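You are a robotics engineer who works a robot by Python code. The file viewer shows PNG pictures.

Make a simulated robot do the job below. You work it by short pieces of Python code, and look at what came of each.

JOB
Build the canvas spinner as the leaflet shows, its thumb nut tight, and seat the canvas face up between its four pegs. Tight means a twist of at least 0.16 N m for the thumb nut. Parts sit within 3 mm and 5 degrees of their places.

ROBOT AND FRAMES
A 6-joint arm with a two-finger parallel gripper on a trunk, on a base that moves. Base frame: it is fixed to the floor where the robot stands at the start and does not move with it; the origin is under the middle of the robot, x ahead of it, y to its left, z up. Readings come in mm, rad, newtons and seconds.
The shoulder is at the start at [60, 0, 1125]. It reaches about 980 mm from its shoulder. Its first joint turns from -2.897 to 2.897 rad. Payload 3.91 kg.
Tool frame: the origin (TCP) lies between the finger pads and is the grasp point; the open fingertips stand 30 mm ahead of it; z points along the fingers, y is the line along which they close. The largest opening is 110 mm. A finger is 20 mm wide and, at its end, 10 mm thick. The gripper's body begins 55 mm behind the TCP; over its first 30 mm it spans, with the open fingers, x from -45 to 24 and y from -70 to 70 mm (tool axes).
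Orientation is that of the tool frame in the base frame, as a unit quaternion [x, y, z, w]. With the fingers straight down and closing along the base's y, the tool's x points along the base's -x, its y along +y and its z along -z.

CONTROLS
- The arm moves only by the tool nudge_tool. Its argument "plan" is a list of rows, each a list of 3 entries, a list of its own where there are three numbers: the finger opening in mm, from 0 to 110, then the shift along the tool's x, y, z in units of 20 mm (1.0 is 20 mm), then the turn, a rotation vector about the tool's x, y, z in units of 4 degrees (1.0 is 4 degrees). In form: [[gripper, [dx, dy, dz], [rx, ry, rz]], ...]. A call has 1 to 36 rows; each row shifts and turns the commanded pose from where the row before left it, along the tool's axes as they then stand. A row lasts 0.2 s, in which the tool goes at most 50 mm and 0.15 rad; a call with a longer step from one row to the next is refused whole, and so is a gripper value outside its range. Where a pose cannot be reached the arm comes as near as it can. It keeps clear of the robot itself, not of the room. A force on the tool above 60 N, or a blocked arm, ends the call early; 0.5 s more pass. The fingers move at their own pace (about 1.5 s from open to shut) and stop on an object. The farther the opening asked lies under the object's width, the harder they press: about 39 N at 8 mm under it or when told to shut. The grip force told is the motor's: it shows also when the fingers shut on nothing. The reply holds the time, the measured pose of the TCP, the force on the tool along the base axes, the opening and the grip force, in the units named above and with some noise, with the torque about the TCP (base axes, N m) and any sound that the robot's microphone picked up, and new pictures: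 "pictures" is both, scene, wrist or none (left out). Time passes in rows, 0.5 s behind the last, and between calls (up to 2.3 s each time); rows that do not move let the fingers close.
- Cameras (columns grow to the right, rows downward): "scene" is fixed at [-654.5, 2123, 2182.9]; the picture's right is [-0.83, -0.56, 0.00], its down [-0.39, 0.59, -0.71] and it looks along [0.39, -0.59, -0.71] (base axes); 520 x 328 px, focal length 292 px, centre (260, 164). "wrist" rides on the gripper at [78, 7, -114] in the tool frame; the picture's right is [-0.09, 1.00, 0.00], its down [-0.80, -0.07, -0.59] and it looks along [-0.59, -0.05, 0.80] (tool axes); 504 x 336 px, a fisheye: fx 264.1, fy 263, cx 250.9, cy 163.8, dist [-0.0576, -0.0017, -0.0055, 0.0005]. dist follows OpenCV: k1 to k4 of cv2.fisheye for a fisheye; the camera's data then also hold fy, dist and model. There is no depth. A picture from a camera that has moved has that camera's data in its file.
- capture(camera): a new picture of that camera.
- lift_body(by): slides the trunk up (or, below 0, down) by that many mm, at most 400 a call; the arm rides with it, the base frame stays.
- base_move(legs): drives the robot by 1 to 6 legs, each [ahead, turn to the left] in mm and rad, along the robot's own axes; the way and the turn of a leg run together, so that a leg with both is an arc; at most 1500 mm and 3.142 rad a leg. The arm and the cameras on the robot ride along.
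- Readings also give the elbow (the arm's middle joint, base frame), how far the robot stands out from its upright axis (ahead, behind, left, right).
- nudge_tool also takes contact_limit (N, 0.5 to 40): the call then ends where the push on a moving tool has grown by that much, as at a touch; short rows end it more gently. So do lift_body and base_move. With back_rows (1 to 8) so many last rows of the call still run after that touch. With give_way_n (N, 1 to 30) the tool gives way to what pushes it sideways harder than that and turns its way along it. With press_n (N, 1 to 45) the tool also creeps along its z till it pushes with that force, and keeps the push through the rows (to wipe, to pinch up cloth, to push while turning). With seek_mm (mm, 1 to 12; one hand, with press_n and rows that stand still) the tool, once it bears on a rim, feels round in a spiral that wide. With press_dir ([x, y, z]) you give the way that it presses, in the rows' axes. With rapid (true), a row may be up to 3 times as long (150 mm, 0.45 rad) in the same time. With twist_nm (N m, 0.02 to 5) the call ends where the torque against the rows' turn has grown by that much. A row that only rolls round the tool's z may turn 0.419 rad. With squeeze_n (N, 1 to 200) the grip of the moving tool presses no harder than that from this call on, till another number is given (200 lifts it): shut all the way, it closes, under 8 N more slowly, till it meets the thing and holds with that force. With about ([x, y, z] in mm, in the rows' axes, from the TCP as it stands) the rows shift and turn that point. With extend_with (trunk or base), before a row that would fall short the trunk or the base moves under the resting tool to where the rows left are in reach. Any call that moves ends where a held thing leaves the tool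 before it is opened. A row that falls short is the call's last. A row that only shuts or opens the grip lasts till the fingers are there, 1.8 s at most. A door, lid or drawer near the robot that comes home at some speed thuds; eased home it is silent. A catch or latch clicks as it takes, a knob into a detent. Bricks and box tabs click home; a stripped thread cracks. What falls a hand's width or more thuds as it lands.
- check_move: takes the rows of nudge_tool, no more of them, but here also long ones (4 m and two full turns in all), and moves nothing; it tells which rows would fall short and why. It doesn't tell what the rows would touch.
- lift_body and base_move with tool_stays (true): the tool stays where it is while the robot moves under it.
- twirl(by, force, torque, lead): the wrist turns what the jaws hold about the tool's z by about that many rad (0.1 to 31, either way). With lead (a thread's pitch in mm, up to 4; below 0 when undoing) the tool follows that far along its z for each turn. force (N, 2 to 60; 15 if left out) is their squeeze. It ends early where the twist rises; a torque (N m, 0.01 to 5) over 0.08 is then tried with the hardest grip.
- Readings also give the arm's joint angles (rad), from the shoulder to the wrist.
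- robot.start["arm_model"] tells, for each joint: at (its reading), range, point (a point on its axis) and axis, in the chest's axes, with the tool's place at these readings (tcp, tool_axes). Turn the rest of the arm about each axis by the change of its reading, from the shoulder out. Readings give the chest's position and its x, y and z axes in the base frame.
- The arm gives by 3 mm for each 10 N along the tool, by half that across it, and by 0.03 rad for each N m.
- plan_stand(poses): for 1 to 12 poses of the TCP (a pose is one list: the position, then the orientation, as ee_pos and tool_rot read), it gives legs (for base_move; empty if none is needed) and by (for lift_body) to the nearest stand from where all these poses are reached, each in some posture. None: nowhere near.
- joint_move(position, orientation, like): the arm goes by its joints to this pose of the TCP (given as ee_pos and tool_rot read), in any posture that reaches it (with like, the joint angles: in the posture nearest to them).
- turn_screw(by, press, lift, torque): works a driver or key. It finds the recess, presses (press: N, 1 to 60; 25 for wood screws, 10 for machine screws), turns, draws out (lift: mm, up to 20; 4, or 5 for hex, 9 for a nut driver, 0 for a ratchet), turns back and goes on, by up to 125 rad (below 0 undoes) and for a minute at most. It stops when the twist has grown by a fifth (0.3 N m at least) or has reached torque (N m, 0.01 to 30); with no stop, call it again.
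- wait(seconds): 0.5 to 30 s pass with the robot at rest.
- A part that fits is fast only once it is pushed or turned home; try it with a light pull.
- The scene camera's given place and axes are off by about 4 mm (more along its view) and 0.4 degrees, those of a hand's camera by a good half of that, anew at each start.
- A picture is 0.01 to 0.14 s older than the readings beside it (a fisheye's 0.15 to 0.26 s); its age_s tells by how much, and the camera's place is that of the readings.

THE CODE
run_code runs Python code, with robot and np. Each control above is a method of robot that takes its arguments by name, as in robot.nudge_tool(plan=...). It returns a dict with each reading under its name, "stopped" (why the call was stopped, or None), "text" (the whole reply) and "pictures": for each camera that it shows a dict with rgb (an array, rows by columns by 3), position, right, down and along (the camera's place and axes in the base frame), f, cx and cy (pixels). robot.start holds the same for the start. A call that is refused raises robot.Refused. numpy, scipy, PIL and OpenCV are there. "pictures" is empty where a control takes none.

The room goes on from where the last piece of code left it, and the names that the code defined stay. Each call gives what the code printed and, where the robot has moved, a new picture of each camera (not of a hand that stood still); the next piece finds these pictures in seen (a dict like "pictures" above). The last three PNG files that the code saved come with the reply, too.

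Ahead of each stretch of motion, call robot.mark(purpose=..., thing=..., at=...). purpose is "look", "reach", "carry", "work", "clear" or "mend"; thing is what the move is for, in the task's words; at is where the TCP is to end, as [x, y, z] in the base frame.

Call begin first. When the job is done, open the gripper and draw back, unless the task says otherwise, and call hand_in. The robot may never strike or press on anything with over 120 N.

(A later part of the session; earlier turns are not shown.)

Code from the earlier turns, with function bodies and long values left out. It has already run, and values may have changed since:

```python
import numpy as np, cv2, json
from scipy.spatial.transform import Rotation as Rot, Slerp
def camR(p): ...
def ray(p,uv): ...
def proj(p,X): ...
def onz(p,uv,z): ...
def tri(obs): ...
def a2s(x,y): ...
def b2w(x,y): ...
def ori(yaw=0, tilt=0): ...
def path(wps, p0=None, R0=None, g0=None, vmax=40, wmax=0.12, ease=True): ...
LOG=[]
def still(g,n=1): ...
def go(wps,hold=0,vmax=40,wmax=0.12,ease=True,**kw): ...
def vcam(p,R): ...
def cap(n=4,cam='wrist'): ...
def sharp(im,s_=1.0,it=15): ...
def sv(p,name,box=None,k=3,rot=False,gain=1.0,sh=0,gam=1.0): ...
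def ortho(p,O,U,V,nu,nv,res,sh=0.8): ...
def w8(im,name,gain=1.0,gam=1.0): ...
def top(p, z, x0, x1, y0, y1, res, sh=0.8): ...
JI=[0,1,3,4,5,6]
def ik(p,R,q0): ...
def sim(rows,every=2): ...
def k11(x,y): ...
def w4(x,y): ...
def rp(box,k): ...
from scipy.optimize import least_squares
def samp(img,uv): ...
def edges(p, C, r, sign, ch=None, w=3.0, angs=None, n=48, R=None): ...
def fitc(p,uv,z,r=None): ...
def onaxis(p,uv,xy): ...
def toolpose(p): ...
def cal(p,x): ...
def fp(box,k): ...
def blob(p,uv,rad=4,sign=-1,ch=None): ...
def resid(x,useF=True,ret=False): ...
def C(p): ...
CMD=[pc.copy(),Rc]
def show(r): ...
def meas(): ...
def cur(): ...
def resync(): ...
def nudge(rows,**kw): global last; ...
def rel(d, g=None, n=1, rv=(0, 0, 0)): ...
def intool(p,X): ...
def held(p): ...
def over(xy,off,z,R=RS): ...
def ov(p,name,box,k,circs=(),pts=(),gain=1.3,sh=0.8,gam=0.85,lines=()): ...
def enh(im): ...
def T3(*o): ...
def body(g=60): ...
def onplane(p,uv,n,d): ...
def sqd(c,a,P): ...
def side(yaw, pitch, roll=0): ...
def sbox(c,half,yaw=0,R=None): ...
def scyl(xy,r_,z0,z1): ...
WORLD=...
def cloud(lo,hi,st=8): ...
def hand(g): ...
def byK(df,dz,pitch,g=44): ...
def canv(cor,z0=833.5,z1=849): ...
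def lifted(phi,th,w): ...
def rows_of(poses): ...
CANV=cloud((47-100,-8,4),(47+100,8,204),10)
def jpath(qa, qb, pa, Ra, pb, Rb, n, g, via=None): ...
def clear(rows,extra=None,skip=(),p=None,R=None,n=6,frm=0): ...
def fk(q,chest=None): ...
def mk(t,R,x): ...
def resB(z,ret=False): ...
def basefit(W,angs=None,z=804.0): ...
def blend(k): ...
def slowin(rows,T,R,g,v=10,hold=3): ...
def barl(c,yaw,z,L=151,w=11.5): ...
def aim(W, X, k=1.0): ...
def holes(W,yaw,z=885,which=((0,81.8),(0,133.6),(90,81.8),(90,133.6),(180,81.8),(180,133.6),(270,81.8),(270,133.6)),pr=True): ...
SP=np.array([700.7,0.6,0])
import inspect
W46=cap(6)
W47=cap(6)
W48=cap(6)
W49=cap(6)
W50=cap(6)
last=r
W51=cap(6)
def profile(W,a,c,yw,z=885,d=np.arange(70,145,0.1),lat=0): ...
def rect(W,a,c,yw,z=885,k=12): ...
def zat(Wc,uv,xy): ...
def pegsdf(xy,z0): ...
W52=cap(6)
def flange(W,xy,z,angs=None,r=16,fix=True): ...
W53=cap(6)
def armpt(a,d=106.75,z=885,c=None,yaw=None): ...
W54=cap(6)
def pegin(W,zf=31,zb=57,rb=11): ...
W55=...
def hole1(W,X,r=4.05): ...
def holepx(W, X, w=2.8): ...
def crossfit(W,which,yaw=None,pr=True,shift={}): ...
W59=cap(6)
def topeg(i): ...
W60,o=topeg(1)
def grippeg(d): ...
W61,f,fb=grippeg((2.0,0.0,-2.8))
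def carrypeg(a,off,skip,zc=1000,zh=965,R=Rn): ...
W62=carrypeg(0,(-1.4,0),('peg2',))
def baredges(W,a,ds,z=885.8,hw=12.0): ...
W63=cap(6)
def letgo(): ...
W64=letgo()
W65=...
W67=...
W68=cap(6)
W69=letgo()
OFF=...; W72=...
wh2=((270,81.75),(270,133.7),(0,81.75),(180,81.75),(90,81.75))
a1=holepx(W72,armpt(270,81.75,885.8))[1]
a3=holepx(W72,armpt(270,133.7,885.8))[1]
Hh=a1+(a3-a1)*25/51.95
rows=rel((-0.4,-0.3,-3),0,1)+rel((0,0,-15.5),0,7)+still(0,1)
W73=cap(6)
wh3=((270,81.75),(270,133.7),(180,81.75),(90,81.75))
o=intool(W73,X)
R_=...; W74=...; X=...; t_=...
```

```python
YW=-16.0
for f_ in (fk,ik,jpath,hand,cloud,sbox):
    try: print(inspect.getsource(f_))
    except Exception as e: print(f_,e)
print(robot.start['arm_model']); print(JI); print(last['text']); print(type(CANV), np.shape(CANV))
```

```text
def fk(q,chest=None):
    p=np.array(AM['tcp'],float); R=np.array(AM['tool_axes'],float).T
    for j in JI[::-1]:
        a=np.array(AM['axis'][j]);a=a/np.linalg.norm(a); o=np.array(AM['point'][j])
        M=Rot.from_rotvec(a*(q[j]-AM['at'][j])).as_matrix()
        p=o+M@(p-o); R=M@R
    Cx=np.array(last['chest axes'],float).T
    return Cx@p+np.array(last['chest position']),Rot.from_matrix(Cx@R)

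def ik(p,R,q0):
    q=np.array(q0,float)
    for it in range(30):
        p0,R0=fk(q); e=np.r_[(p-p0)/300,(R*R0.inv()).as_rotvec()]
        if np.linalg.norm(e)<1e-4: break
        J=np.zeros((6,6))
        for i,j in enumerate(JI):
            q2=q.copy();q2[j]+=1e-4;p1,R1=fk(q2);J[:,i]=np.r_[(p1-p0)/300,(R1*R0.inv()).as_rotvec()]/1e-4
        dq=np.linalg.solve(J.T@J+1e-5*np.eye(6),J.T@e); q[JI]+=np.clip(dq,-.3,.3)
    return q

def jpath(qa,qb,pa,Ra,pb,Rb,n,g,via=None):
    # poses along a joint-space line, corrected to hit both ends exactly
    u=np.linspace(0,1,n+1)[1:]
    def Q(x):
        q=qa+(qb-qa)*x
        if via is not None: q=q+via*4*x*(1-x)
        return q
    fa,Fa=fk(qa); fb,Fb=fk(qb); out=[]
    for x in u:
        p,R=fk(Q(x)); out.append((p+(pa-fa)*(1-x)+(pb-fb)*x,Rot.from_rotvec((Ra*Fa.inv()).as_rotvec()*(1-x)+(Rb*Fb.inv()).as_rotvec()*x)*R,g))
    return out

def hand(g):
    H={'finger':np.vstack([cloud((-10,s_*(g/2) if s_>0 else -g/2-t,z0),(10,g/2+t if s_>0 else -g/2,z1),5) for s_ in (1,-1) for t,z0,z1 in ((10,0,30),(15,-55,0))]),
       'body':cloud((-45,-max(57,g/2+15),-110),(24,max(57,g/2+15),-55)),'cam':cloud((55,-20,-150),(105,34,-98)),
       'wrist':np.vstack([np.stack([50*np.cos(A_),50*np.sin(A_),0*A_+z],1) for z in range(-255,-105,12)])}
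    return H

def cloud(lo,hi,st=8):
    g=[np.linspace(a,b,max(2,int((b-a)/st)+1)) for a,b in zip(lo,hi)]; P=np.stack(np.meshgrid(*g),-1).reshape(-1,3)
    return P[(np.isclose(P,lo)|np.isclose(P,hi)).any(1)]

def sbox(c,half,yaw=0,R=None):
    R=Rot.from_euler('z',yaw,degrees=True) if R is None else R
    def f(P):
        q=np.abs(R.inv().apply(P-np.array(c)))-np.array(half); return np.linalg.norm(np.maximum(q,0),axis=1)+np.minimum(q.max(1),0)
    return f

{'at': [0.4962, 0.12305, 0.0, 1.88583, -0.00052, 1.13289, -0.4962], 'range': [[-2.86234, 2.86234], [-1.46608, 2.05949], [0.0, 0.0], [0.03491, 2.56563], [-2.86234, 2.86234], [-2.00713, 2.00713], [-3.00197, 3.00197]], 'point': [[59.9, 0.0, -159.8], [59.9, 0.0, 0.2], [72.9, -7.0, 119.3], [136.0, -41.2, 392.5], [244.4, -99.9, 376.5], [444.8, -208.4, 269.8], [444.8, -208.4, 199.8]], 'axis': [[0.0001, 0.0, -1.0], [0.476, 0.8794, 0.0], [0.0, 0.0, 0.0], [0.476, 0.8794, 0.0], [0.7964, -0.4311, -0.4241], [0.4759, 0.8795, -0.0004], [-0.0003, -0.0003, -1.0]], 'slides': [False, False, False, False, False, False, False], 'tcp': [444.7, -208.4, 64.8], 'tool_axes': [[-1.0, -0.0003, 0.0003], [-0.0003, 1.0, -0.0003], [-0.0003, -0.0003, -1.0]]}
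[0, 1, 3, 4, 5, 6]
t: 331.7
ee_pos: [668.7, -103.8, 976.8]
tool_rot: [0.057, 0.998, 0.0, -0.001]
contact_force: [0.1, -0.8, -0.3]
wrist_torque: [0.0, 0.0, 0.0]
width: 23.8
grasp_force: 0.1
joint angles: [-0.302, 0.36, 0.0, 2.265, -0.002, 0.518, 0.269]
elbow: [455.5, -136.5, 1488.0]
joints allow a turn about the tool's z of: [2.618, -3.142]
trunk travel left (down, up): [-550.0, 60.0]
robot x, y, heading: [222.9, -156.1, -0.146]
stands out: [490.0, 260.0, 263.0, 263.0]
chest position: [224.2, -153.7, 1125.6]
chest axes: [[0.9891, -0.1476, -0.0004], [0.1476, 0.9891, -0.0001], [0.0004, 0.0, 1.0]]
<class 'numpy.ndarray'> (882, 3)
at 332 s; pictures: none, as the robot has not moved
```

```python
import copy
def withbase(B,dz=0,turn=0):
    L=dict(last); Cx=np.array(last['chest axes'],float); 
    L['chest position']=np.array(last['chest position'])-B*Cx[0]+[0,0,dz]; L['chest axes']=Rot.from_euler('z',turn).apply(Cx); return L
real=last
Rg=side(-12,1,-2); Rp=side(-16,0,0)
Pg=np.array([474.8,-193.9,814]); Pp=np.array([701,0.4,921])-Rp.apply([47,0,104])
keys=[(Pg-Rg.apply([0,0,55]),Rg),(Pg,Rg),(Pg-Rg.apply([0,0,72])+[0,0,30],Rg),(Pg-Rg.apply([0,0,72])+[0,0,135],Rg),(Pp+[0,0,28],Rp),(Pp,Rp),(Pp-Rp.apply([0,0,90]),Rp)]
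for B in (300,340,380,420):
    last=withbase(B); q=np.array([0.1,1.0,0,2.2,0,-1.7,1.57]); print('B',B)
    for p_,R_ in keys:
        q=ik(p_,R_,q); print('  ',p_.round(0),q[JI].round(2),np.linalg.norm(fk(q)[0]-p_).round(1))
last=real
sc=robot.capture(camera='scene')['pictures']['scene']
print(onz(sc,np.array([[470,215],[455,205],[400,160],[520,205]]),0))
sv(W69,'a.png',box=(0,0,220,220),k=5,gain=1.0)
```

```text
B 300
   [ 421. -182.  815.] [-0.06  1.41  2.29  0.14 -2.11  1.61] 0.0
   [ 475. -194.  814.] [-0.03  1.36  2.18  0.1  -1.95  1.58] 0.0
   [ 404. -179.  845.] [-0.07  1.36  2.39  0.15 -2.16  1.62] 0.0
   [ 404. -179.  950.] [-0.06  1.04  2.61  0.14 -2.05  1.61] 0.0
   [588. -16. 949.] [-0.52  0.99  2.04  0.66 -1.48  1.5 ] 0.0
   [588. -16. 921.] [-0.52  1.06  2.    0.65 -1.51  1.52] 0.0
   [502.   9. 921.] [-0.67  1.05  2.19  0.81 -1.64  1.64] 0.0
B 340
   [ 421. -182.  815.] [-0.02  1.42  1.34  0.09 -1.17  1.5 ] 0.0
   [ 475. -194.  814.] [-0.02  1.51  1.07  0.09 -1.    1.49] 0.0
   [ 404. -179.  845.] [-0.03  1.33  1.47  0.09 -1.21  1.5 ] 0.0
   [ 404. -179.  950.] [-0.03  1.09  1.63  0.1  -1.14  1.5 ] 0.0
   [588. -16. 949.] [-0.29  1.6   0.42  0.81 -0.61  0.86] 0.0
   [588. -16. 921.] [-0.29  1.82  0.04  0.99 -0.5   0.65] 4.5
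   [502.   9. 921.] [-0.35  2.2  -0.7   1.69 -0.48 -0.14] 0.0
B 380
   [ 421. -182.  815.] [-0.03  1.93  0.4   1.78 -0.04 -0.2 ] 426.2
   [ 475. -194.  814.] [-0.03  1.93  0.4   1.78 -0.04 -0.2 ] 472.6
   [ 404. -179.  845.] [-0.04  1.93  0.27  1.78 -0.12 -0.2 ] 359.6
   [ 404. -179.  950.] [-0.04  1.93  0.26  1.78 -0.12 -0.2 ] 423.3
   [588. -16. 949.] [-0.21  1.93  0.26  1.78 -0.12 -0.2 ] 556.9
   [588. -16. 921.] [-0.21  1.93  0.26  1.78 -0.12 -0.2 ] 542.1
   [502.   9. 921.] [-0.23  1.93  0.26  1.78 -0.12 -0.2 ] 470.1
B 420
   [ 421. -182.  815.] [0.13 2.14 0.4  0.8  0.1  0.63] 1007.2
   [ 475. -194.  814.] [0.13 2.14 0.4  0.8  0.1  0.63] 1057.2
   [ 404. -179.  845.] [0.13 2.14 0.4  0.8  0.1  0.63] 1004.3
   [ 404. -179.  950.] [ 0.15  2.14 -0.06  0.2   0.38  1.13] 875.7
   [588. -16. 949.] [ 0.03  2.14 -0.06  0.2   0.38  1.13] 1025.5
   [588. -16. 921.] [ 0.03  2.14 -0.06  0.2   0.38  1.13] 1015.5
   [502.   9. 921.] [ 0.    2.14 -0.06  0.2   0.38  1.13] 933.0
[[-1376.16  -196.78     0.  ]
 [-1245.78  -243.63     0.  ]
 [ -658.63  -568.99     0.  ]
 [-1746.46  -578.19     0.  ]]
at 332 s; pictures: a.png
```

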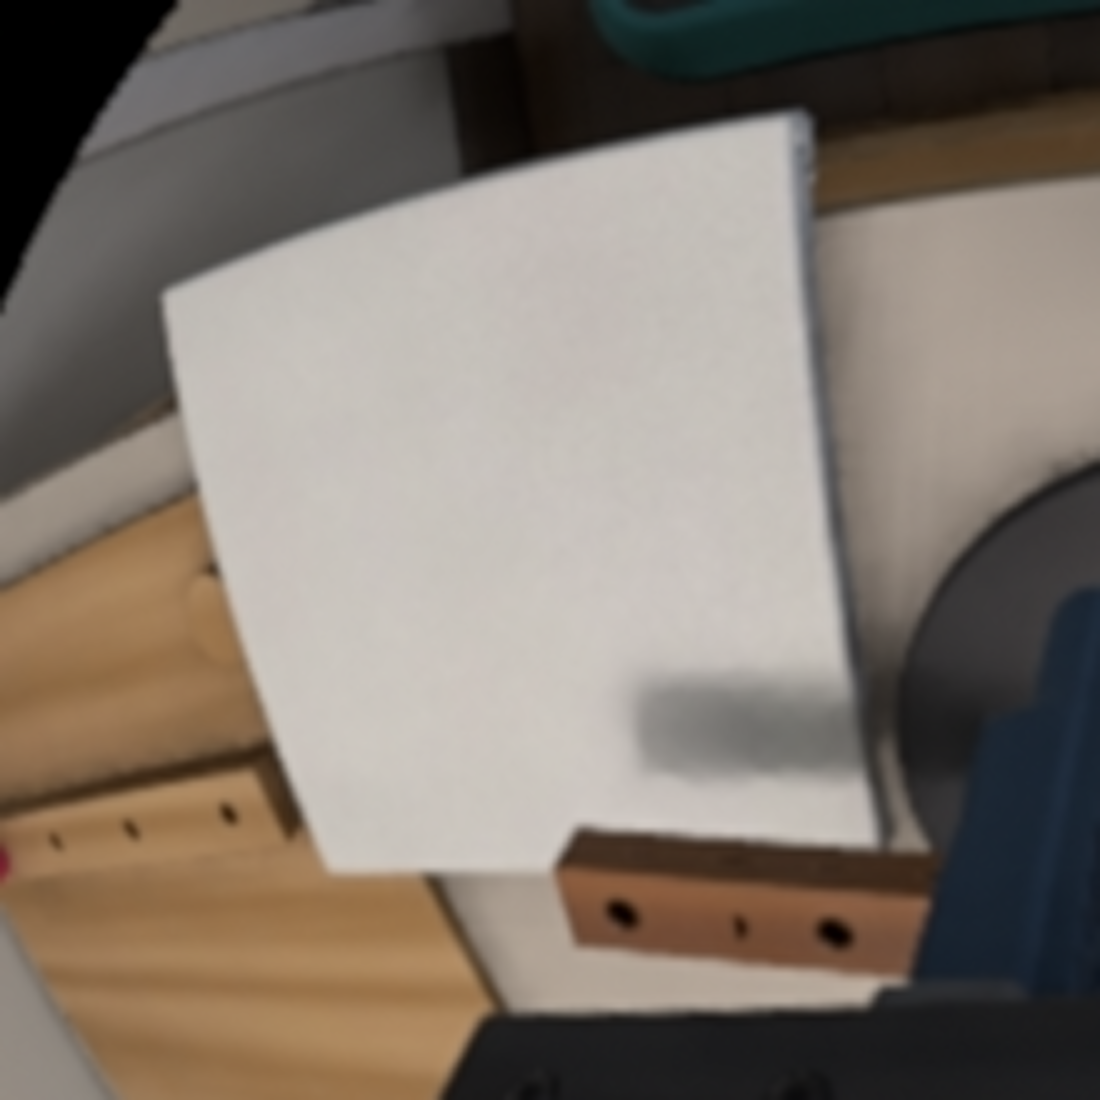

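```python
def withbase(B,dz=0,turn=0):
    L=dict(real); Cx=np.array(real['chest axes'],float); 
    L['chest position']=np.array(real['chest position'])-B*Cx[0]+[0,0,dz]; L['chest axes']=Rot.from_euler('z',turn).apply(Cx); return L
for B in (340,380,420):
    last=withbase(B); q=np.array([0.1,1.0,0,2.2,0,-1.7,1.57]); print('B',B)
    for p_,R_ in keys:
        q=ik(p_,R_,q); print('  ',p_.round(0),q[JI].round(2),np.linalg.norm(fk(q)[0]-p_).round(1))
last=real
sv(W74,'a.png',box=(60,0,300,130),k=5,gain=1.0)
sv(W60,'b.png',box=(360,0,504,160),k=6,gain=1.0)
sv(sc,'c.png',box=(190,0,520,240),k=4,gain=1.6,gam=0.8)
```

```text
B 340
   [ 421. -182.  815.] [-0.05  1.37  2.22  0.12 -1.99  1.59] 0.0
   [ 475. -194.  814.] [-0.03  1.33  2.09  0.09 -1.84  1.56] 0.0
   [ 404. -179.  845.] [-0.05  1.31  2.32  0.13 -2.03  1.6 ] 0.0
   [ 404. -179.  950.] [-0.05  0.99  2.52  0.12 -1.92  1.58] 0.0
   [588. -16. 949.] [-0.48  1.02  1.93  0.62 -1.41  1.46] 0.0
   [588. -16. 921.] [-0.48  1.08  1.89  0.62 -1.44  1.48] 0.0
   [502.   9. 921.] [-0.61  1.05  2.1   0.74 -1.58  1.58] 0.0
B 380
   [ 421. -182.  815.] [-0.04  1.34  2.13  0.11 -1.88  1.57] 0.0
   [ 475. -194.  814.] [-0.03  1.32  2.    0.09 -1.73  1.55] 0.0
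   [ 404. -179.  845.] [-0.05  1.27  2.23  0.12 -1.91  1.58] 0.0
   [ 404. -179.  950.] [-0.05  0.97  2.42  0.11 -1.8   1.56] 0.0
   [588. -16. 949.] [-0.44  1.05  1.81  0.59 -1.33  1.41] 0.0
   [588. -16. 921.] [-0.44  1.11  1.78  0.59 -1.36  1.43] 0.0
   [502.   9. 921.] [-0.56  1.06  2.01  0.69 -1.51  1.52] 0.0
B 420
   [ 421. -182.  815.] [-0.04  1.32  2.04  0.1  -1.77  1.56] 0.0
   [ 475. -194.  814.] [-0.02  1.32  1.89  0.09 -1.62  1.54] 0.0
   [ 404. -179.  845.] [-0.04  1.25  2.14  0.11 -1.8   1.56] 0.0
   [ 404. -179.  950.] [-0.04  0.96  2.32  0.1  -1.68  1.55] 0.0
   [588. -16. 949.] [-0.41  1.08  1.68  0.57 -1.25  1.37] 0.0
   [588. -16. 921.] [-0.41  1.15  1.65  0.57 -1.28  1.39] 0.0
   [502.   9. 921.] [-0.51  1.08  1.9   0.65 -1.44  1.48] 0.0
at 332 s; pictures: a.png, b.png, c.png
```

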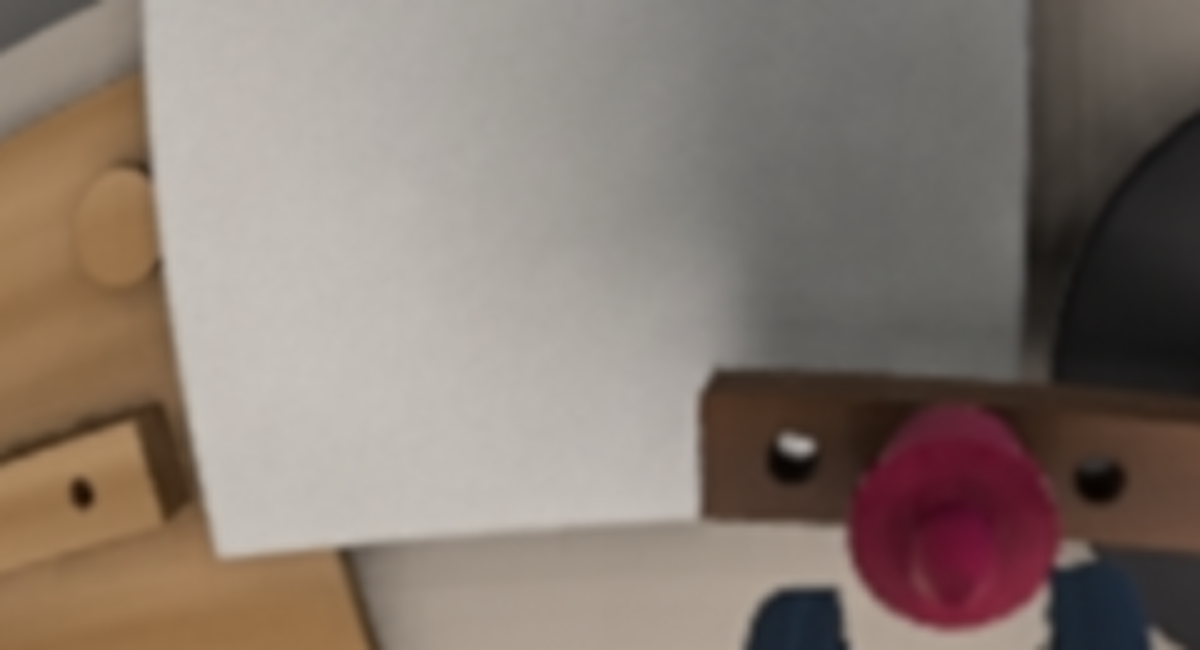

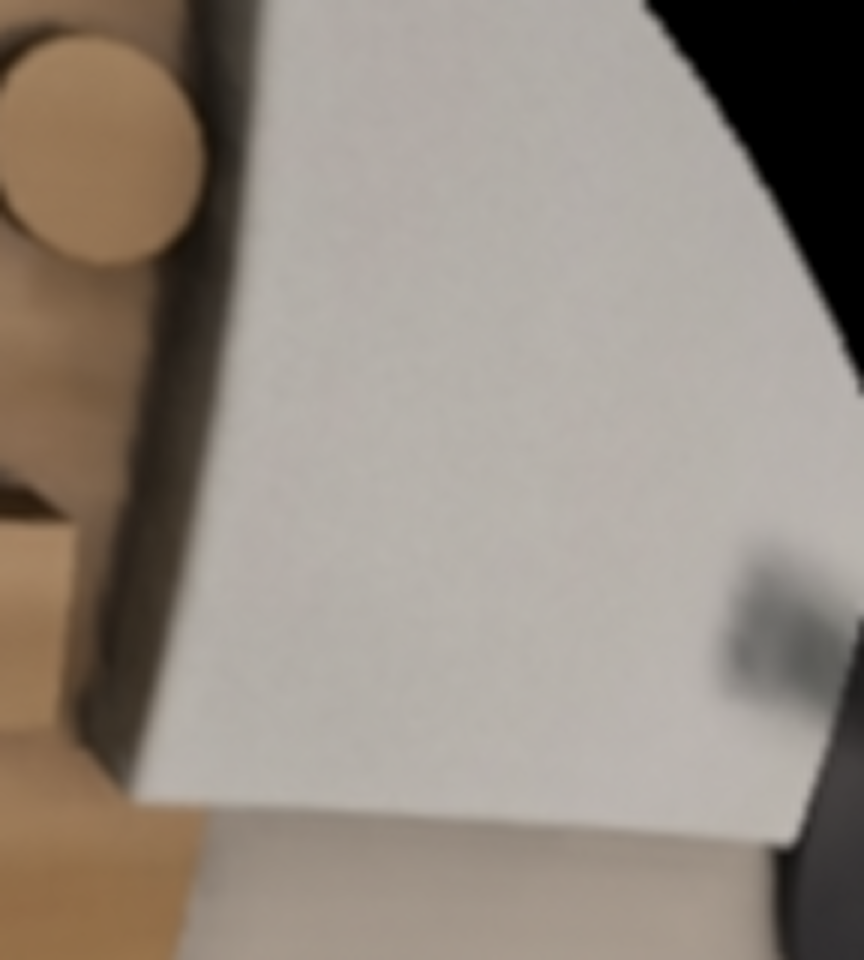

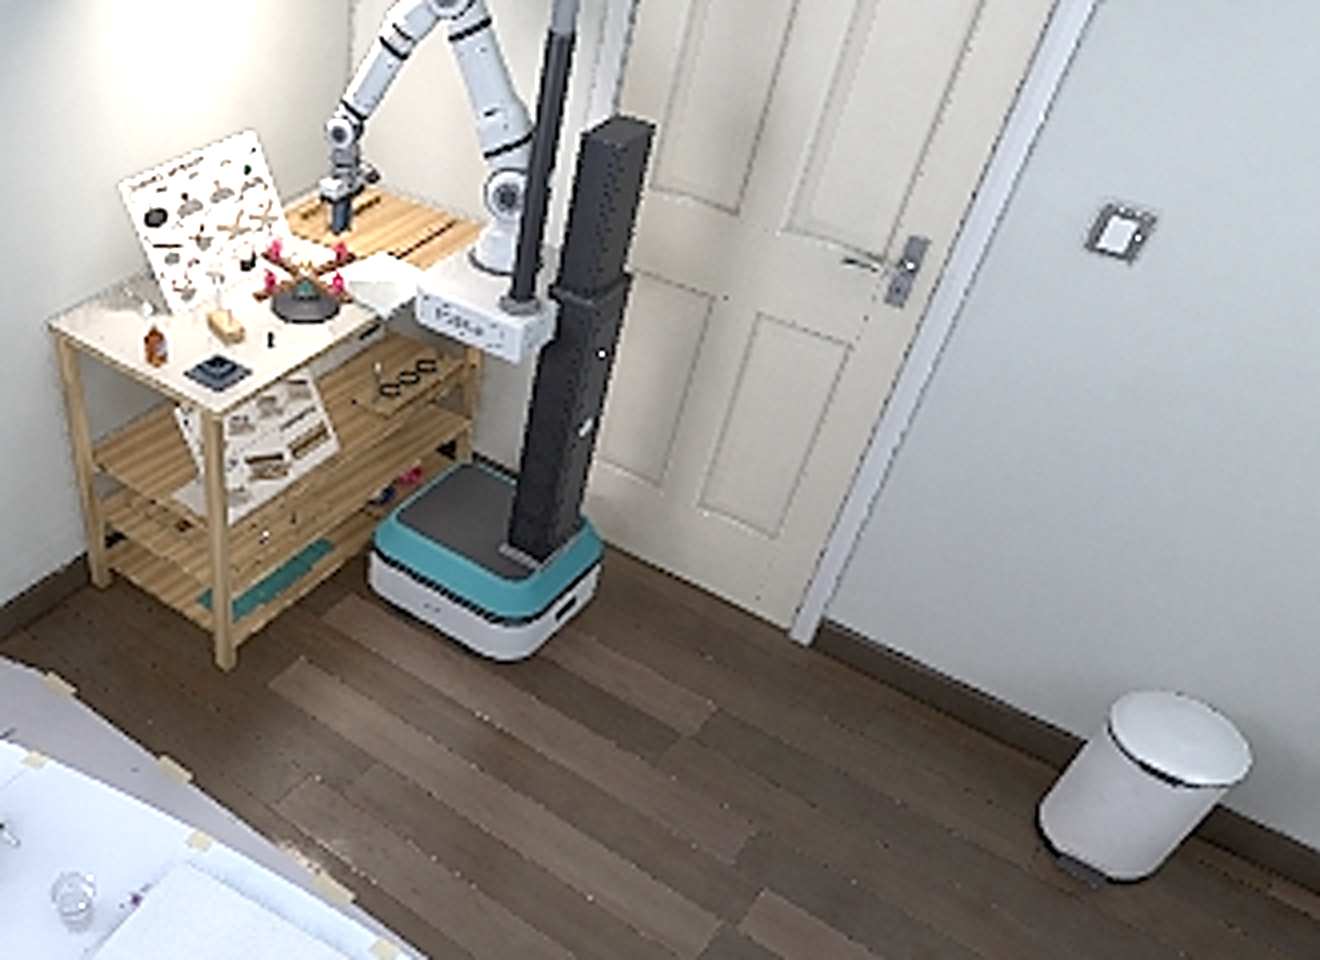

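```python
def sq(v,S=200.):
    R_=Rot.from_euler('ZYX',v[3:6],degrees=True); return R_.apply(np.array([[-1,-1,0],[1,-1,0],[1,1,0],[-1,1,0]])*S/2)+v[:3]
# corners: 0 front right,1 far right,2 far left,3 front left
obs=[(W74,1,(60+217/5-.5,558/5-.5)),(W60,1,(360+132/6-.5,800/6-.5)),(W60,2,(360+797/6-.5,846/6-.5)),(W69,1,(328/5-.5,872/5-.5)),(W69,0,(162/5-.5,293/5-.5)),(W69,3,(788/5-.5,115/5-.5)),
     (W51,3,(158/2-.5,157/2-.5)),(W51,0,(109/2-.5,384/2-.5)),(W52,1,(611/2-.5,265/2-.5)),(W52,2,(929/2-.5,276/2-.5))]
def res(v): 
    Q=sq(v,v[6]); return np.concatenate([proj(C(W),Q[i])-np.array(uv) for W,i,uv in obs])
g=least_squares(res,[586,-169.5,820,-12,0,-2,200],loss='soft_l1'); print(g.x.round(2),g.fun.round(1)); print(sq(g.x,g.x[6]).round(1))
g=least_squares(lambda v:res(np.r_[v,200]),[586,-169.5,820,-12,0,-2],loss='soft_l1'); print(g.x.round(2),g.fun.round(1)); print(sq(g.x).round(1)); CV=g.x
```

```text
[ 591.07 -171.54  820.5   -12.27   -0.87   -3.44  199.02] [-0.8 -0.5 -0.1 -0.3 -1.9 -1.2  0.2 -0.2  1.  -1.1  1.2 -0.2 -2.1  1.6  0.6  0.3  0.5  2.8 -0.1  0.9]
[[ 472.6 -247.4  825. ]
 [ 667.1 -289.7  828. ]
 [ 709.5  -95.7  816. ]
 [ 515.   -53.3  813. ]]
[ 591.2  -171.01  820.54  -12.32   -0.59   -3.43] [-0.6 -0.3 -0.5 -0.1 -1.9 -1.   0.4 -0.2  0.8 -1.4  2.  -0.7 -2.4  0.7  0.2  0.3  0.3  3.  -0.   1.1]
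[[ 472.1 -247.2  825.5]
 [ 667.5 -289.9  827.5]
 [ 710.3  -94.8  815.6]
 [ 514.9  -52.2  813.5]]
at 332 s; pictures: none, as the robot has not moved
```

```python
Rc=Rot.from_euler('ZYX',CV[3:6],degrees=True); Cc=CV[:3]-Rc.apply([0,0,7])
Rg=side(CV[3],CV[4],CV[5]); Pg=Cc-Rg.apply([47,0,104]); Ppre=Pg-Rg.apply([0,0,56]); print(Pg,Ppre)
WORLD['canvas']=sbox(Cc,(100,100,7),R=Rc)
for k,a in (('pegA',90),('pegB',0),('pegC',180),('pegD',270)): WORLD[k]=pegsdf(armpt(a)[:2],887)
WORLD['barL']=sbox((SP[0],SP[1],879),(149,12,6.5),yaw=YW); WORLD['barU']=sbox((SP[0],SP[1],879),(149,12,6.5),yaw=YW+90)
last=withbase(400); qa=np.array(real['joint angles']); qb=ik(Ppre,Rg,np.array([-0.04,1.33,0,2.085,0.1,-1.82,1.57])); print(qb)
for x in np.linspace(0,1,11):
    p_,R_=fk(qa+(qb-qa)*x); Hs=hand(36); m=min((f_(p_+R_.apply(Q)).min(),k,hk) for hk,Q in Hs.items() for k,f_ in WORLD.items()); print(round(x,1),p_.round(0),R_.apply([0,0,1]).round(2),m)
last=real
robot.mark(purpose='reach',thing='canvas',at=[float(x) for x in Pg])
r=robot.base_move(legs=[[-400,0]]); last=r; LOG.append(r); print(r['text']); resync()
```

```text
[ 479.54 -195.07  815.29] [ 424.83 -183.12  814.72]
[-0.04  1.34  0.    2.06  0.11 -1.84  1.54]
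0.0 [275. -44. 979.] [-0. -0. -1.] (np.float64(259.07297631639165), 'canvas', 'finger')
0.1 [318. -48. 946.] [ 0.15  0.02 -0.99] (np.float64(205.61272331007484), 'canvas', 'finger')
0.2 [358. -55. 918.] [ 0.31  0.03 -0.95] (np.float64(152.69170080565098), 'canvas', 'finger')
0.3 [393. -66. 893.] [ 0.45  0.03 -0.89] (np.float64(106.4197034155778), 'canvas', 'finger')
0.4 [422. -81. 872.] [ 0.59  0.01 -0.81] (np.float64(69.02099379270716), 'canvas', 'finger')
0.5 [443. -97. 854.] [ 0.71 -0.02 -0.7 ] (np.float64(40.52458947955661), 'canvas', 'finger')
0.6 [ 457. -115.  841.] [ 0.81 -0.05 -0.58] (np.float64(21.367471568696768), 'canvas', 'finger')
0.7 [ 462. -134.  830.] [ 0.89 -0.1  -0.45] (np.float64(10.397866686956949), 'canvas', 'finger')
0.8 [ 459. -153.  822.] [ 0.94 -0.14 -0.3 ] (np.float64(8.088395345684887), 'canvas', 'finger')
0.9 [ 446. -169.  818.] [ 0.97 -0.18 -0.15] (np.float64(13.4090791651906), 'canvas', 'finger')
1.0 [ 425. -183.  815.] [ 0.98 -0.21  0.01] (np.float64(31.95310460554483), 'canvas', 'finger')
t: 334.6
ee_pos: [279.6, -46.7, 978.9]
tool_rot: [0.059, 0.998, -0.002, 0.0]
contact_force: [0.1, -1.0, -0.3]
wrist_torque: [0.0, 0.01, 0.0]
width: 23.8
grasp_force: 0.0
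joint angles: [-0.302, 0.36, 0.0, 2.264, -0.002, 0.52, 0.269]
elbow: [66.2, -78.9, 1486.4]
trunk travel left (down, up): [-550.0, 60.0]
robot x, y, heading: [-168.8, -95.0, -0.15]
stands out: [491.0, 260.0, 263.0, 263.0]
chest position: [-167.3, -94.7, 1124.9]
chest axes: [[0.9883, -0.1525, -0.0007], [0.1525, 0.9883, 0.0], [0.0007, -0.0001, 1.0]]
at 335 s; pictures: scene, wrist
```

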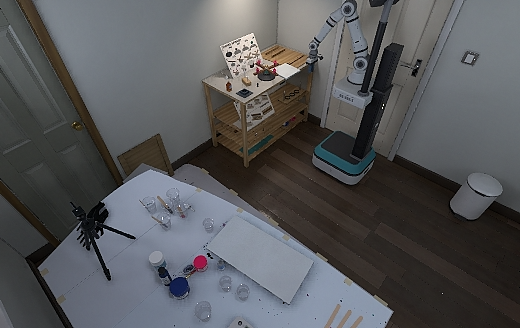

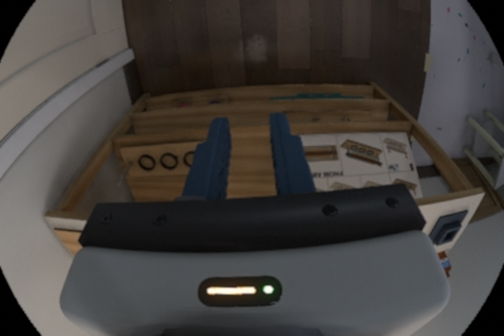

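```python
Ppre=Pg-Rg.apply([0,0,80])
qa=np.array(last['joint angles']); qb=ik(Ppre,Rg,np.array([-0.04,1.33,0,2.085,0.1,-1.82,1.57])); print(qb,Ppre)
mm=[]
for x in np.linspace(0,1,21):
    p_,R_=fk(qa+(qb-qa)*x); Hs=hand(24); mm.append(min((f_(p_+R_.apply(Q)).min(),k,hk) for hk,Q in Hs.items() for k,f_ in WORLD.items()))
print(min(mm))
if min(mm)[0]>25 and abs(qb[5])<1.97:
    r=robot.joint_move(position=[float(x) for x in Ppre],orientation=[float(x) for x in Rg.as_quat()],like=[float(x) for x in qb]); last=r; LOG.append(r); print(r['text'])
    CMD[0],CMD[1]=Ppre.copy(),Rg
    W75=cap(6); t_,R_=toolpose(W75); print(t_,np.degrees((R_*Rg.inv()).as_rotvec()))
    Q=sq(CV); Qb=Q-Rc.apply([0,0,14])
    ov(C(W75),'a.png',(0,0,504,336),2,lines=[np.vstack([Q,Q[:1]]),np.vstack([Qb,Qb[:1]])],circs=[(armpt(a,z=914),16) for a in (0,90,180,270)],gain=1.1)
```

```text
[-0.05  1.35  0.    2.13  0.12 -1.92  1.55] [ 401.39 -177.99  814.47]
(np.float64(15.511037726955285), 'canvas', 'finger')
at 335 s; pictures: none, as the robot has not moved
```

```python
Ppre=Pg-Rg.apply([0,0,88])+[0,0,24]
qb=ik(Ppre,Rg,np.array([-0.04,1.33,0,2.085,0.1,-1.82,1.57])); print(qb,Ppre)
mm=[]
for x in np.linspace(0,1,21):
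    p_,R_=fk(qa+(qb-qa)*x); Hs=hand(24); mm.append(min((f_(p_+R_.apply(Q)).min(),k,hk) for hk,Q in Hs.items() for k,f_ in WORLD.items()))
print(min(mm))
if min(mm)[0]>22 and abs(qb[5])<1.975:
    r=robot.joint_move(position=[float(x) for x in Ppre],orientation=[float(x) for x in Rg.as_quat()],like=[float(x) for x in qb]); last=r; LOG.append(r); print(r['text'])
    CMD[0],CMD[1]=Ppre.copy(),Rg
    W75=cap(6); t_,R_=toolpose(W75); print(t_,np.degrees((R_*Rg.inv()).as_rotvec()))
    Q=sq(CV); Qb=Q-Rc.apply([0,0,14])
    ov(C(W75),'a.png',(0,0,504,336),2,lines=[np.vstack([Q,Q[:1]]),np.vstack([Qb,Qb[:1]])],circs=[(armpt(a,z=914),16) for a in (0,90,180,270)],gain=1.1)
```

```text
[-0.06  1.3   0.    2.2   0.13 -1.93  1.56] [ 393.57 -176.29  838.39]
(np.float64(31.724554396649335), 'canvas', 'finger')
t: 338.5
ee_pos: [393.9, -176.4, 838.6]
tool_rot: [0.534, 0.457, 0.429, 0.567]
contact_force: [0.5, 0.5, 0.5]
wrist_torque: [0.02, 0.06, -0.02]
width: 23.8
grasp_force: 0.1
joint angles: [-0.058, 1.299, 0.0, 2.197, 0.126, -1.934, 1.553]
elbow: [285.6, -142.9, 1192.5]
trunk travel left (down, up): [-550.0, 60.0]
robot x, y, heading: [-168.3, -95.1, -0.15]
stands out: [598.0, 260.0, 263.0, 263.0]
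chest position: [-167.3, -94.7, 1124.9]
chest axes: [[0.9883, -0.1526, -0.0001], [0.1526, 0.9883, -0.0001], [0.0002, 0.0001, 1.0]]
[ 395.94 -175.34  839.5 ] [-0.14 -0.19 -0.01]
at 339 s; pictures: scene, wrist, a.png
```

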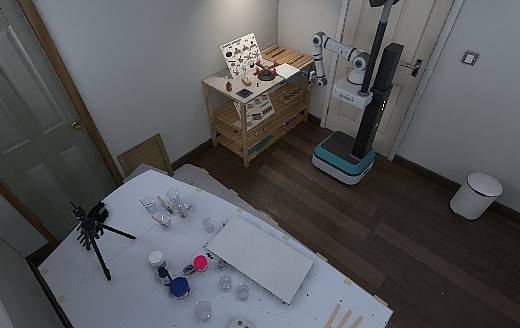

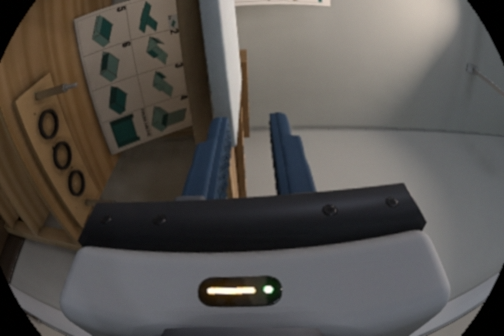

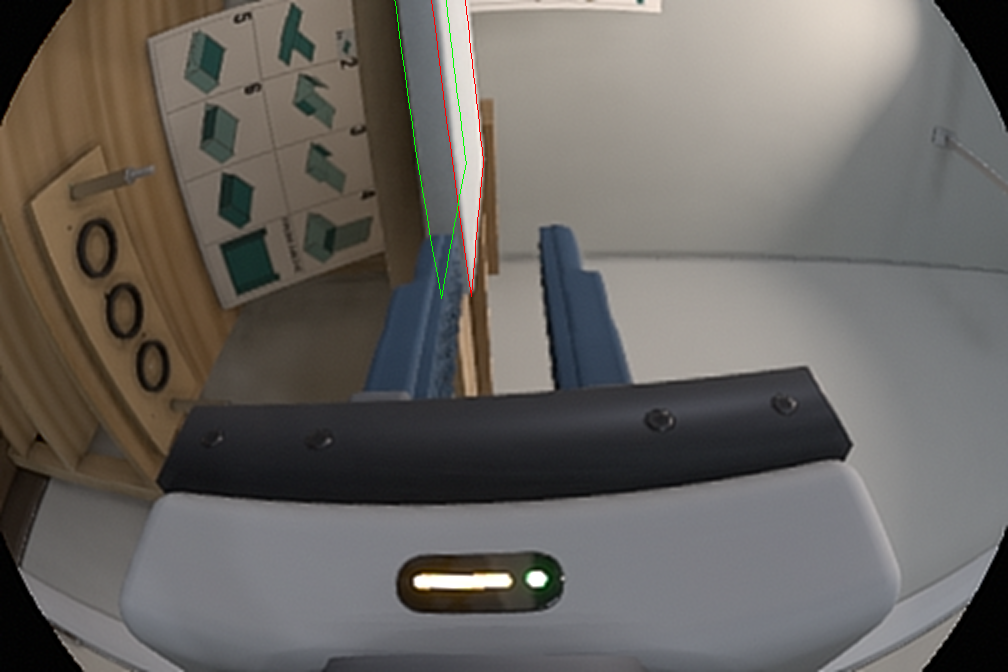

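```python
def handmask(uv):
    u_,v_=uv[:,0],uv[:,1]
    bad=(v_>178)|((u_>175)&(u_<320)&(v_>88))|(u_<3)|(u_>500)|(v_<3)|(np.hypot(u_-251,v_-164)>248)
    return ~bad
def canvedges(W,v,sides=(0,1,2,3),w=4):
    Wc=C(W); Q=sq(v); img=Wc['rgb'].astype(float); lum=img.min(2); out=[]
    cen=Q.mean(0)
    for s in sides:
        A_,B_=Q[s],Q[(s+1)%4]; n=((A_+B_)/2-cen); n/=np.linalg.norm(n)
        for x in np.linspace(0.05,0.95,19):
            P=A_+(B_-A_)*x
            if (P-Wc['position'])@Wc['along']<15: continue
            t=np.linspace(-w,w,49); uv=proj(Wc,P+np.outer(t,n))
            if not handmask(uv).all(): continue
            y=samp(lum,uv); ins=y[:8].mean(); 
            r_=samp(img[...,0],uv)[:8].mean()
            if ins<110 or r_>ins*1.15 or y[:8].std()>6: continue
            g=-np.gradient(np.convolve(np.pad(y,2,'edge'),np.ones(5)/5,'valid')); i=np.argmax(g)
            if ins-y[i:].min()<28 or i<5 or i>43: continue
            lo=hi=i
            while lo>0 and g[lo-1]>0.5*g[i]: lo-=1
            while hi<48 and g[hi+1]>0.5*g[i]: hi+=1
            ww=g[lo:hi+1]-0.5*g[i]; tt=(t[lo:hi+1]*ww).sum()/ww.sum()
            out.append((s,proj(Wc,P+tt*n)))
    return out
Ws={'46':W46,'47':W47,'48':W48,'49':W49,'50':W50,'51':W51,'52':W52,'53':W53,'54':W54,'55':W55,'59':W59,'60':W60,'61':W61,'62':W62,'63':W63,'64':W64,'65':W65,'67':W67,'68':W68,'69':W69,'72':W72,'73':W73,'74':W74}
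def eres(v,W,E,S=200.,dt=np.zeros(3)):
    Wc=W; R_=Rot.from_euler('ZYX',v[3:6],degrees=True); d=R_.inv().apply(ray(Wc,np.array([e[1] for e in E]))); o=R_.inv().apply(Wc['position']+dt-v[:3])
    P=o+d*(-o[2]/d[:,2])[:,None]; N=np.array([[0,-1],[1,0],[0,1],[-1,0]])[[e[0] for e in E]]
    return (P[:,:2]*N).sum(1)-S/2
v=CV.copy()
for it in range(2):
    D=[(k,C(W),canvedges(W,v)) for k,W in Ws.items()]; D=[d for d in D if len(d[2])>3]
    g=least_squares(lambda x:np.concatenate([eres(x[:6],W,E,x[6]) for k,W,E in D]),np.r_[v,200],loss='soft_l1',f_scale=0.7); v=g.x[:6]; print(g.x.round(2))
for k,W,E in D:
    e=eres(v,W,E,g.x[6]); s=np.array([x[0] for x in E]); print(k,[(int(j),int((s==j).sum()),float(np.median(e[s==j]).round(1))) for j in np.unique(s)])
```

```text
[ 591.65 -171.59  821.49  -12.17    0.01   -2.98  200.16]
[ 591.83 -171.72  821.84  -12.17    0.17   -2.9   199.84]
46 [(1, 8, 0.4), (2, 7, 0.8)]
47 [(0, 8, 0.6), (1, 8, 0.8), (2, 5, -1.2)]
48 [(1, 8, 0.3), (2, 8, 0.2)]
49 [(1, 3, -2.0), (2, 8, 0.9)]
50 [(0, 8, -0.5), (1, 8, -0.7), (2, 9, 0.2)]
51 [(2, 13, 0.7), (3, 16, 0.6)]
52 [(0, 6, 0.9), (1, 18, -1.8), (2, 6, 0.3)]
53 [(0, 6, -0.2), (1, 18, -0.3), (2, 6, 1.3)]
54 [(0, 7, 0.9), (1, 17, -0.4), (2, 8, -0.2)]
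55 [(1, 5, -0.3), (2, 5, -1.0)]
59 [(0, 1, 0.9), (1, 6, -0.6), (2, 9, 0.0)]
60 [(0, 11, -0.3), (1, 19, 0.0)]
61 [(0, 11, 1.7), (1, 19, -0.7), (2, 1, 0.4)]
62 [(1, 19, 0.1)]
63 [(1, 17, 1.7)]
64 [(1, 19, 0.2)]
65 [(0, 10, -0.4), (1, 13, -0.5)]
67 [(0, 16, -0.7), (2, 16, 0.1), (3, 19, -0.5)]
68 [(0, 17, 1.0), (2, 15, -0.5), (3, 17, -1.1)]
69 [(0, 19, 1.0), (1, 9, 0.6), (2, 14, -0.2), (3, 19, 0.3)]
72 [(0, 14, -0.5), (1, 10, 1.0), (2, 5, -0.5)]
73 [(0, 13, -1.2), (1, 10, 1.5), (2, 4, 0.2)]
74 [(0, 14, -1.1), (1, 9, 0.4), (2, 3, -0.3)]
at 339 s; pictures: none, as the robot has not moved
```

```python
CV=v.copy(); Rc=Rot.from_euler('ZYX',CV[3:6],degrees=True); Q=sq(CV); Qb=Q-Rc.apply([0,0,14]); print(Q.round(1))
ov(C(W75),'a.png',(180,0,280,170),7,lines=[np.vstack([Q,Q[:1]]),np.vstack([Qb[3],Qb[0],Q[0]])],gain=1.1)
sv(W75,'b.png',box=(205,60,265,170),k=10,gain=1.1,sh=0.8)
print([intool(W75,q_).round(1) for q_ in Q]); print(proj(C(W75),Q[:2]))
```

```text
[[ 473.  -248.3  827.2]
 [ 668.6 -290.4  826.6]
 [ 710.6  -95.2  816.5]
 [ 515.1  -53.   817.1]]
[array([-53.8, -16.9,  90.7]), array([-53. , -20.2, 290.7]), array([146.9, -18.1, 289.9]), array([146.1, -14.7,  90. ])]
[[237.09 147.83]
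 [240.69  80.52]]
at 339 s; pictures: a.png, b.png
```

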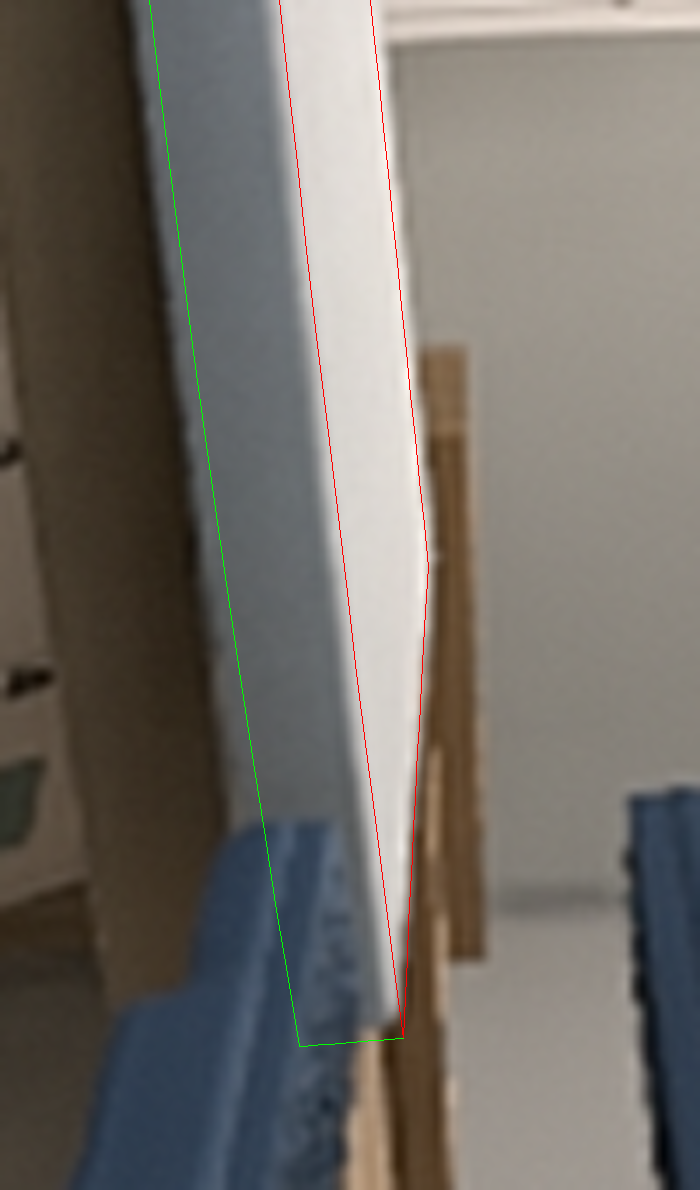

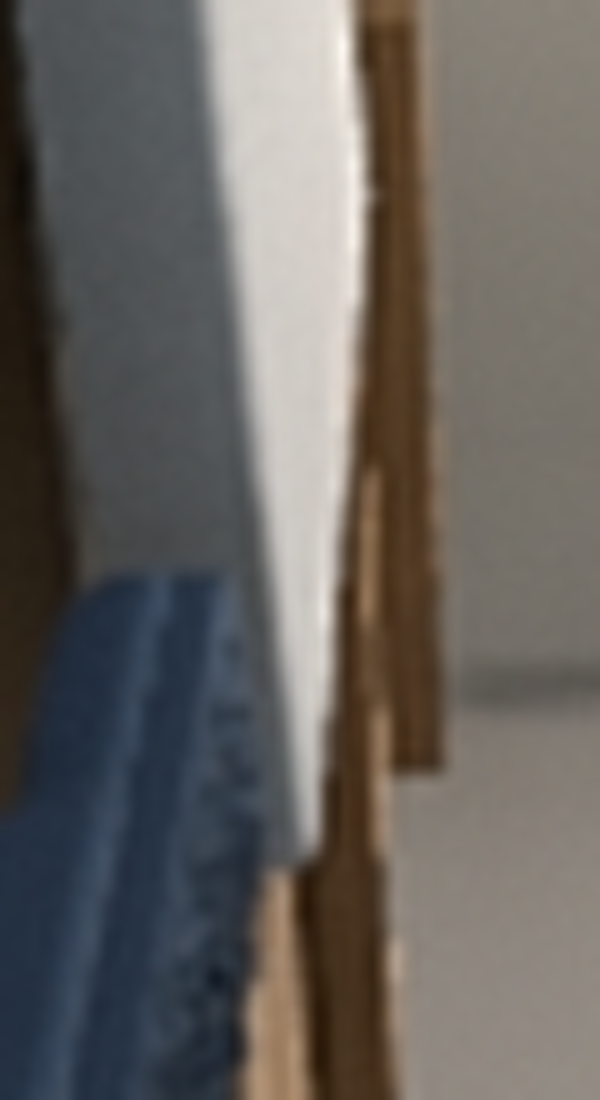

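```python
Rg=side(-12.17,-0.6,-3.1); Pg=np.array([480.2,-195.7,815.3])
Rc=Rot.from_euler('ZYX',[-12.17,-0.6,-3.1],degrees=True); Cc=Pg+Rg.apply([47,0,104]); print(Cc)
WORLD['canvas']=sbox(Cc,(100,100,7.2),R=Rc)
P1=Pg-Rg.apply([0,0,40])
rows=path([(Pg-Rg.apply([0,0,58])+[0,0,4],Rg,34),(P1,Rg,34)],vmax=14)+still(34,2)
clear(rows); sim(rows)
nudge(rows,squeeze_n=200)
W76=cap(6); t_,R_=toolpose(W76); print(t_,np.degrees((R_*Rg.inv()).as_rotvec()))
def canvlines(Cc,Rc,h=7.2):
    q_=np.array([[-1,-1],[1,-1],[1,1],[-1,1]])*100.
    T_=Cc+Rc.apply(np.c_[q_,[h]*4]); B_=Cc+Rc.apply(np.c_[q_,[-h]*4]); return [np.vstack([T_,T_[:1]]),np.vstack([B_[3],B_[0],T_[0]])]
ov(C(W76),'a.png',(190,0,310,200),6,lines=canvlines(Cc,Rc),gain=1.2)
sv(W76,'b.png',box=(220,130,285,200),k=12,gain=1.3,sh=0.8)
```

```text
[ 591.78 -171.75  813.85]
clear: [(('finger', 'canvas'), (17.1, 7)), (('finger', 'table'), (48.6, 7)), (('finger', 'board'), (84.1, 7)), (('body', 'canvas'), (99.0, 5)), (('body', 'table'), (132.4, 7)), (('cam', 'canvas'), (142.0, 5))]
0 [ 397. -177.  835.] [-0.06, 1.3, 2.18, 0.13, -1.92, 1.55]
2 [ 416. -182.  822.] [-0.05, 1.33, 2.11, 0.11, -1.88, 1.55]
4 [ 437. -186.  815.] [-0.04, 1.34, 2.05, 0.1, -1.82, 1.54]
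6 [ 441. -187.  815.] [-0.04, 1.34, 2.03, 0.1, -1.81, 1.54]
7 [ 441. -187.  815.] [-0.04, 1.34, 2.03, 0.1, -1.81, 1.54]
{'stopped': None, 't': 340.2, 'ee_pos': [441.5, -187.3, 814.8], 'contact_force': [0.6, 1.1, -0.4], 'wrist_torque': [0.01, 0.0, -0.02], 'width': 33.7, 'grasp_force': 0.1, 'joint angles': [-0.04, 1.33, 0.0, 2.04, 0.105, -1.806, 1.539]}
  > mean force: [0.23, -0.4, -0.04]
  meas [ 441.55 -186.33  815.83] meas-cmd [0.45 0.94 0.95] [-0.03  0.19 -0.12]
[ 441.6  -185.36  816.87] [-0.07  0.17 -0.19]
at 340 s; pictures: scene, wrist, a.png, b.png
```

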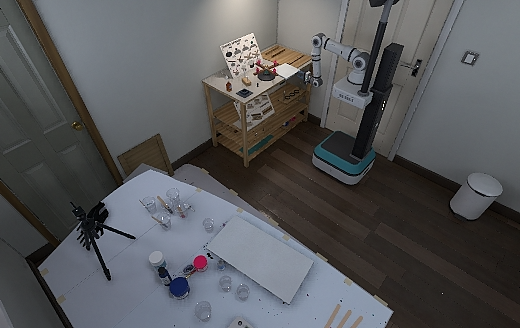

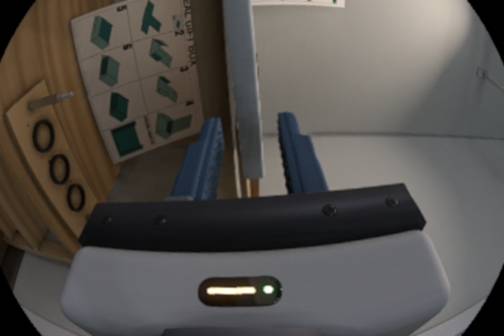

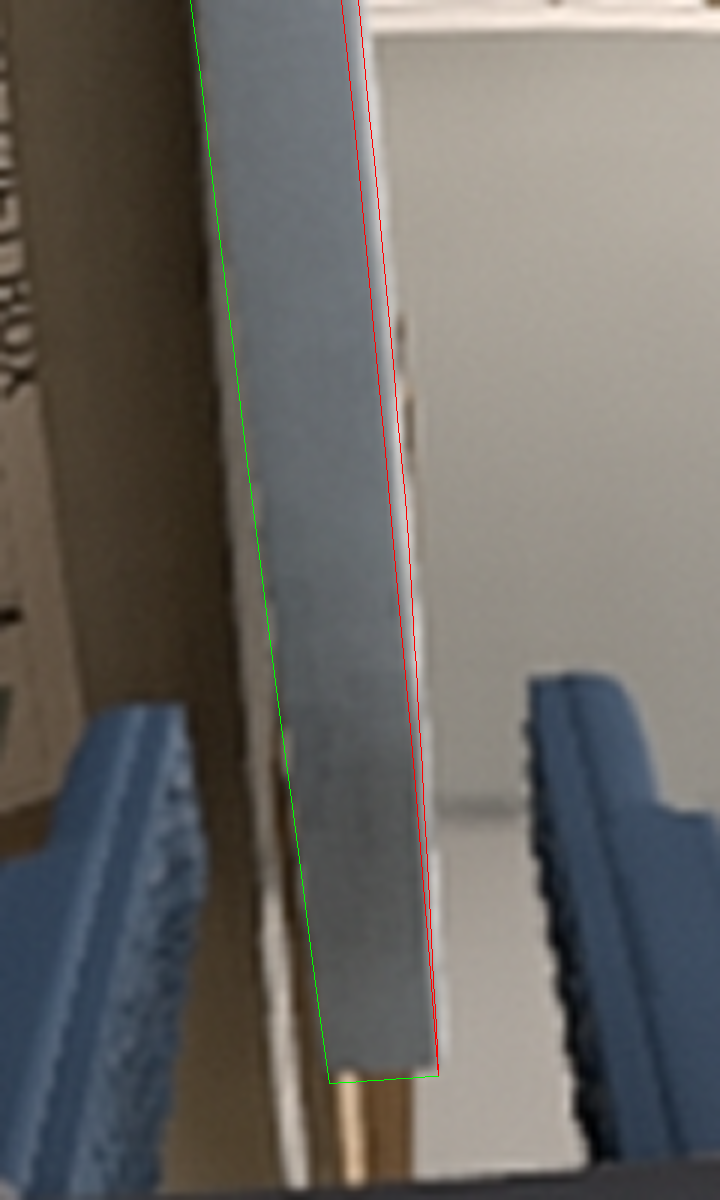

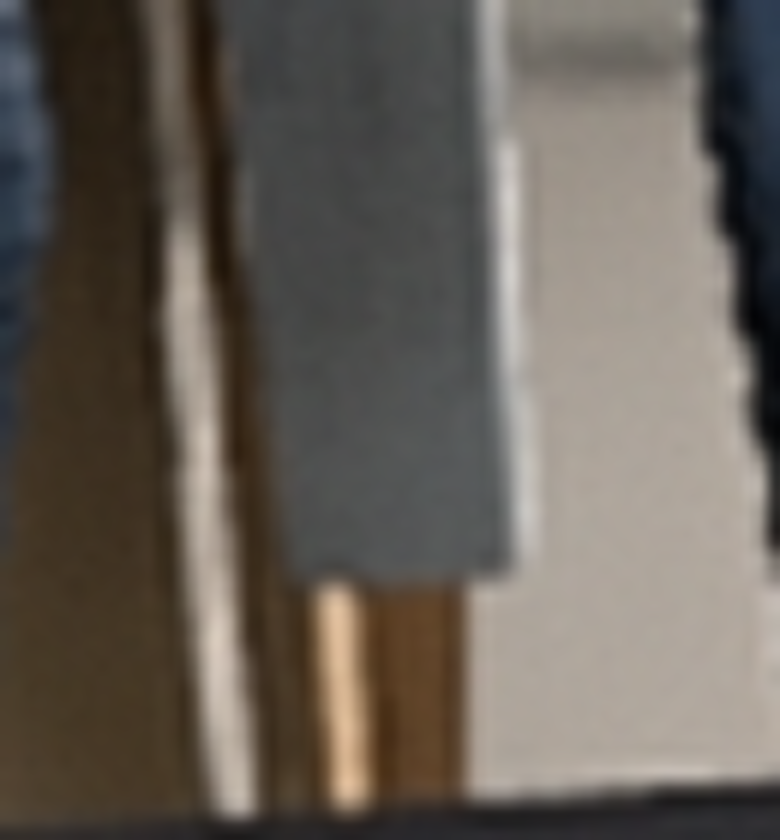

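```python
def face(W,zf,xs=(70,50,30,10,-10,-30)):
    Hc=held(W); img=W['rgb'].astype(float); out=[]
    for x in xs:
        t=np.linspace(-14,14,141); uv=proj(Hc,np.c_[[x]*141,t,[zf]*141]); bl=samp(img[...,2]-img[...,0],uv); lum=samp(img.mean(2),uv)
        g1=np.gradient(np.convolve(np.pad(bl,3,'edge'),np.ones(7)/7,'valid')); g2=np.gradient(np.convolve(np.pad(lum,3,'edge'),np.ones(7)/7,'valid'))
        out.append((x,t[:70][np.argmax(g1[:70])],t[70:][np.argmax(g2[70:])]))
    return np.array(out)
print(face(W76,44).round(1))
print(onz(held(W76),np.array([[220+400/12-.5,130+579/12-.5]]),44))
print(onz(held(W75),np.array([[205+300/10-.5,60+863/10-.5]]),92))
```

```text
[[ 70.   -8.    6. ]
 [ 50.   -8.2   6. ]
 [ 30.   -8.4   5.6]
 [ 10.   -8.8   5.8]
 [-10.   -9.2   5.6]
 [-30.   -9.6   5.4]]
[-52.85  -2.43  44.  ]
[-52.18 -19.2   92.  ]
at 340 s; pictures: none, as the robot has not moved
```

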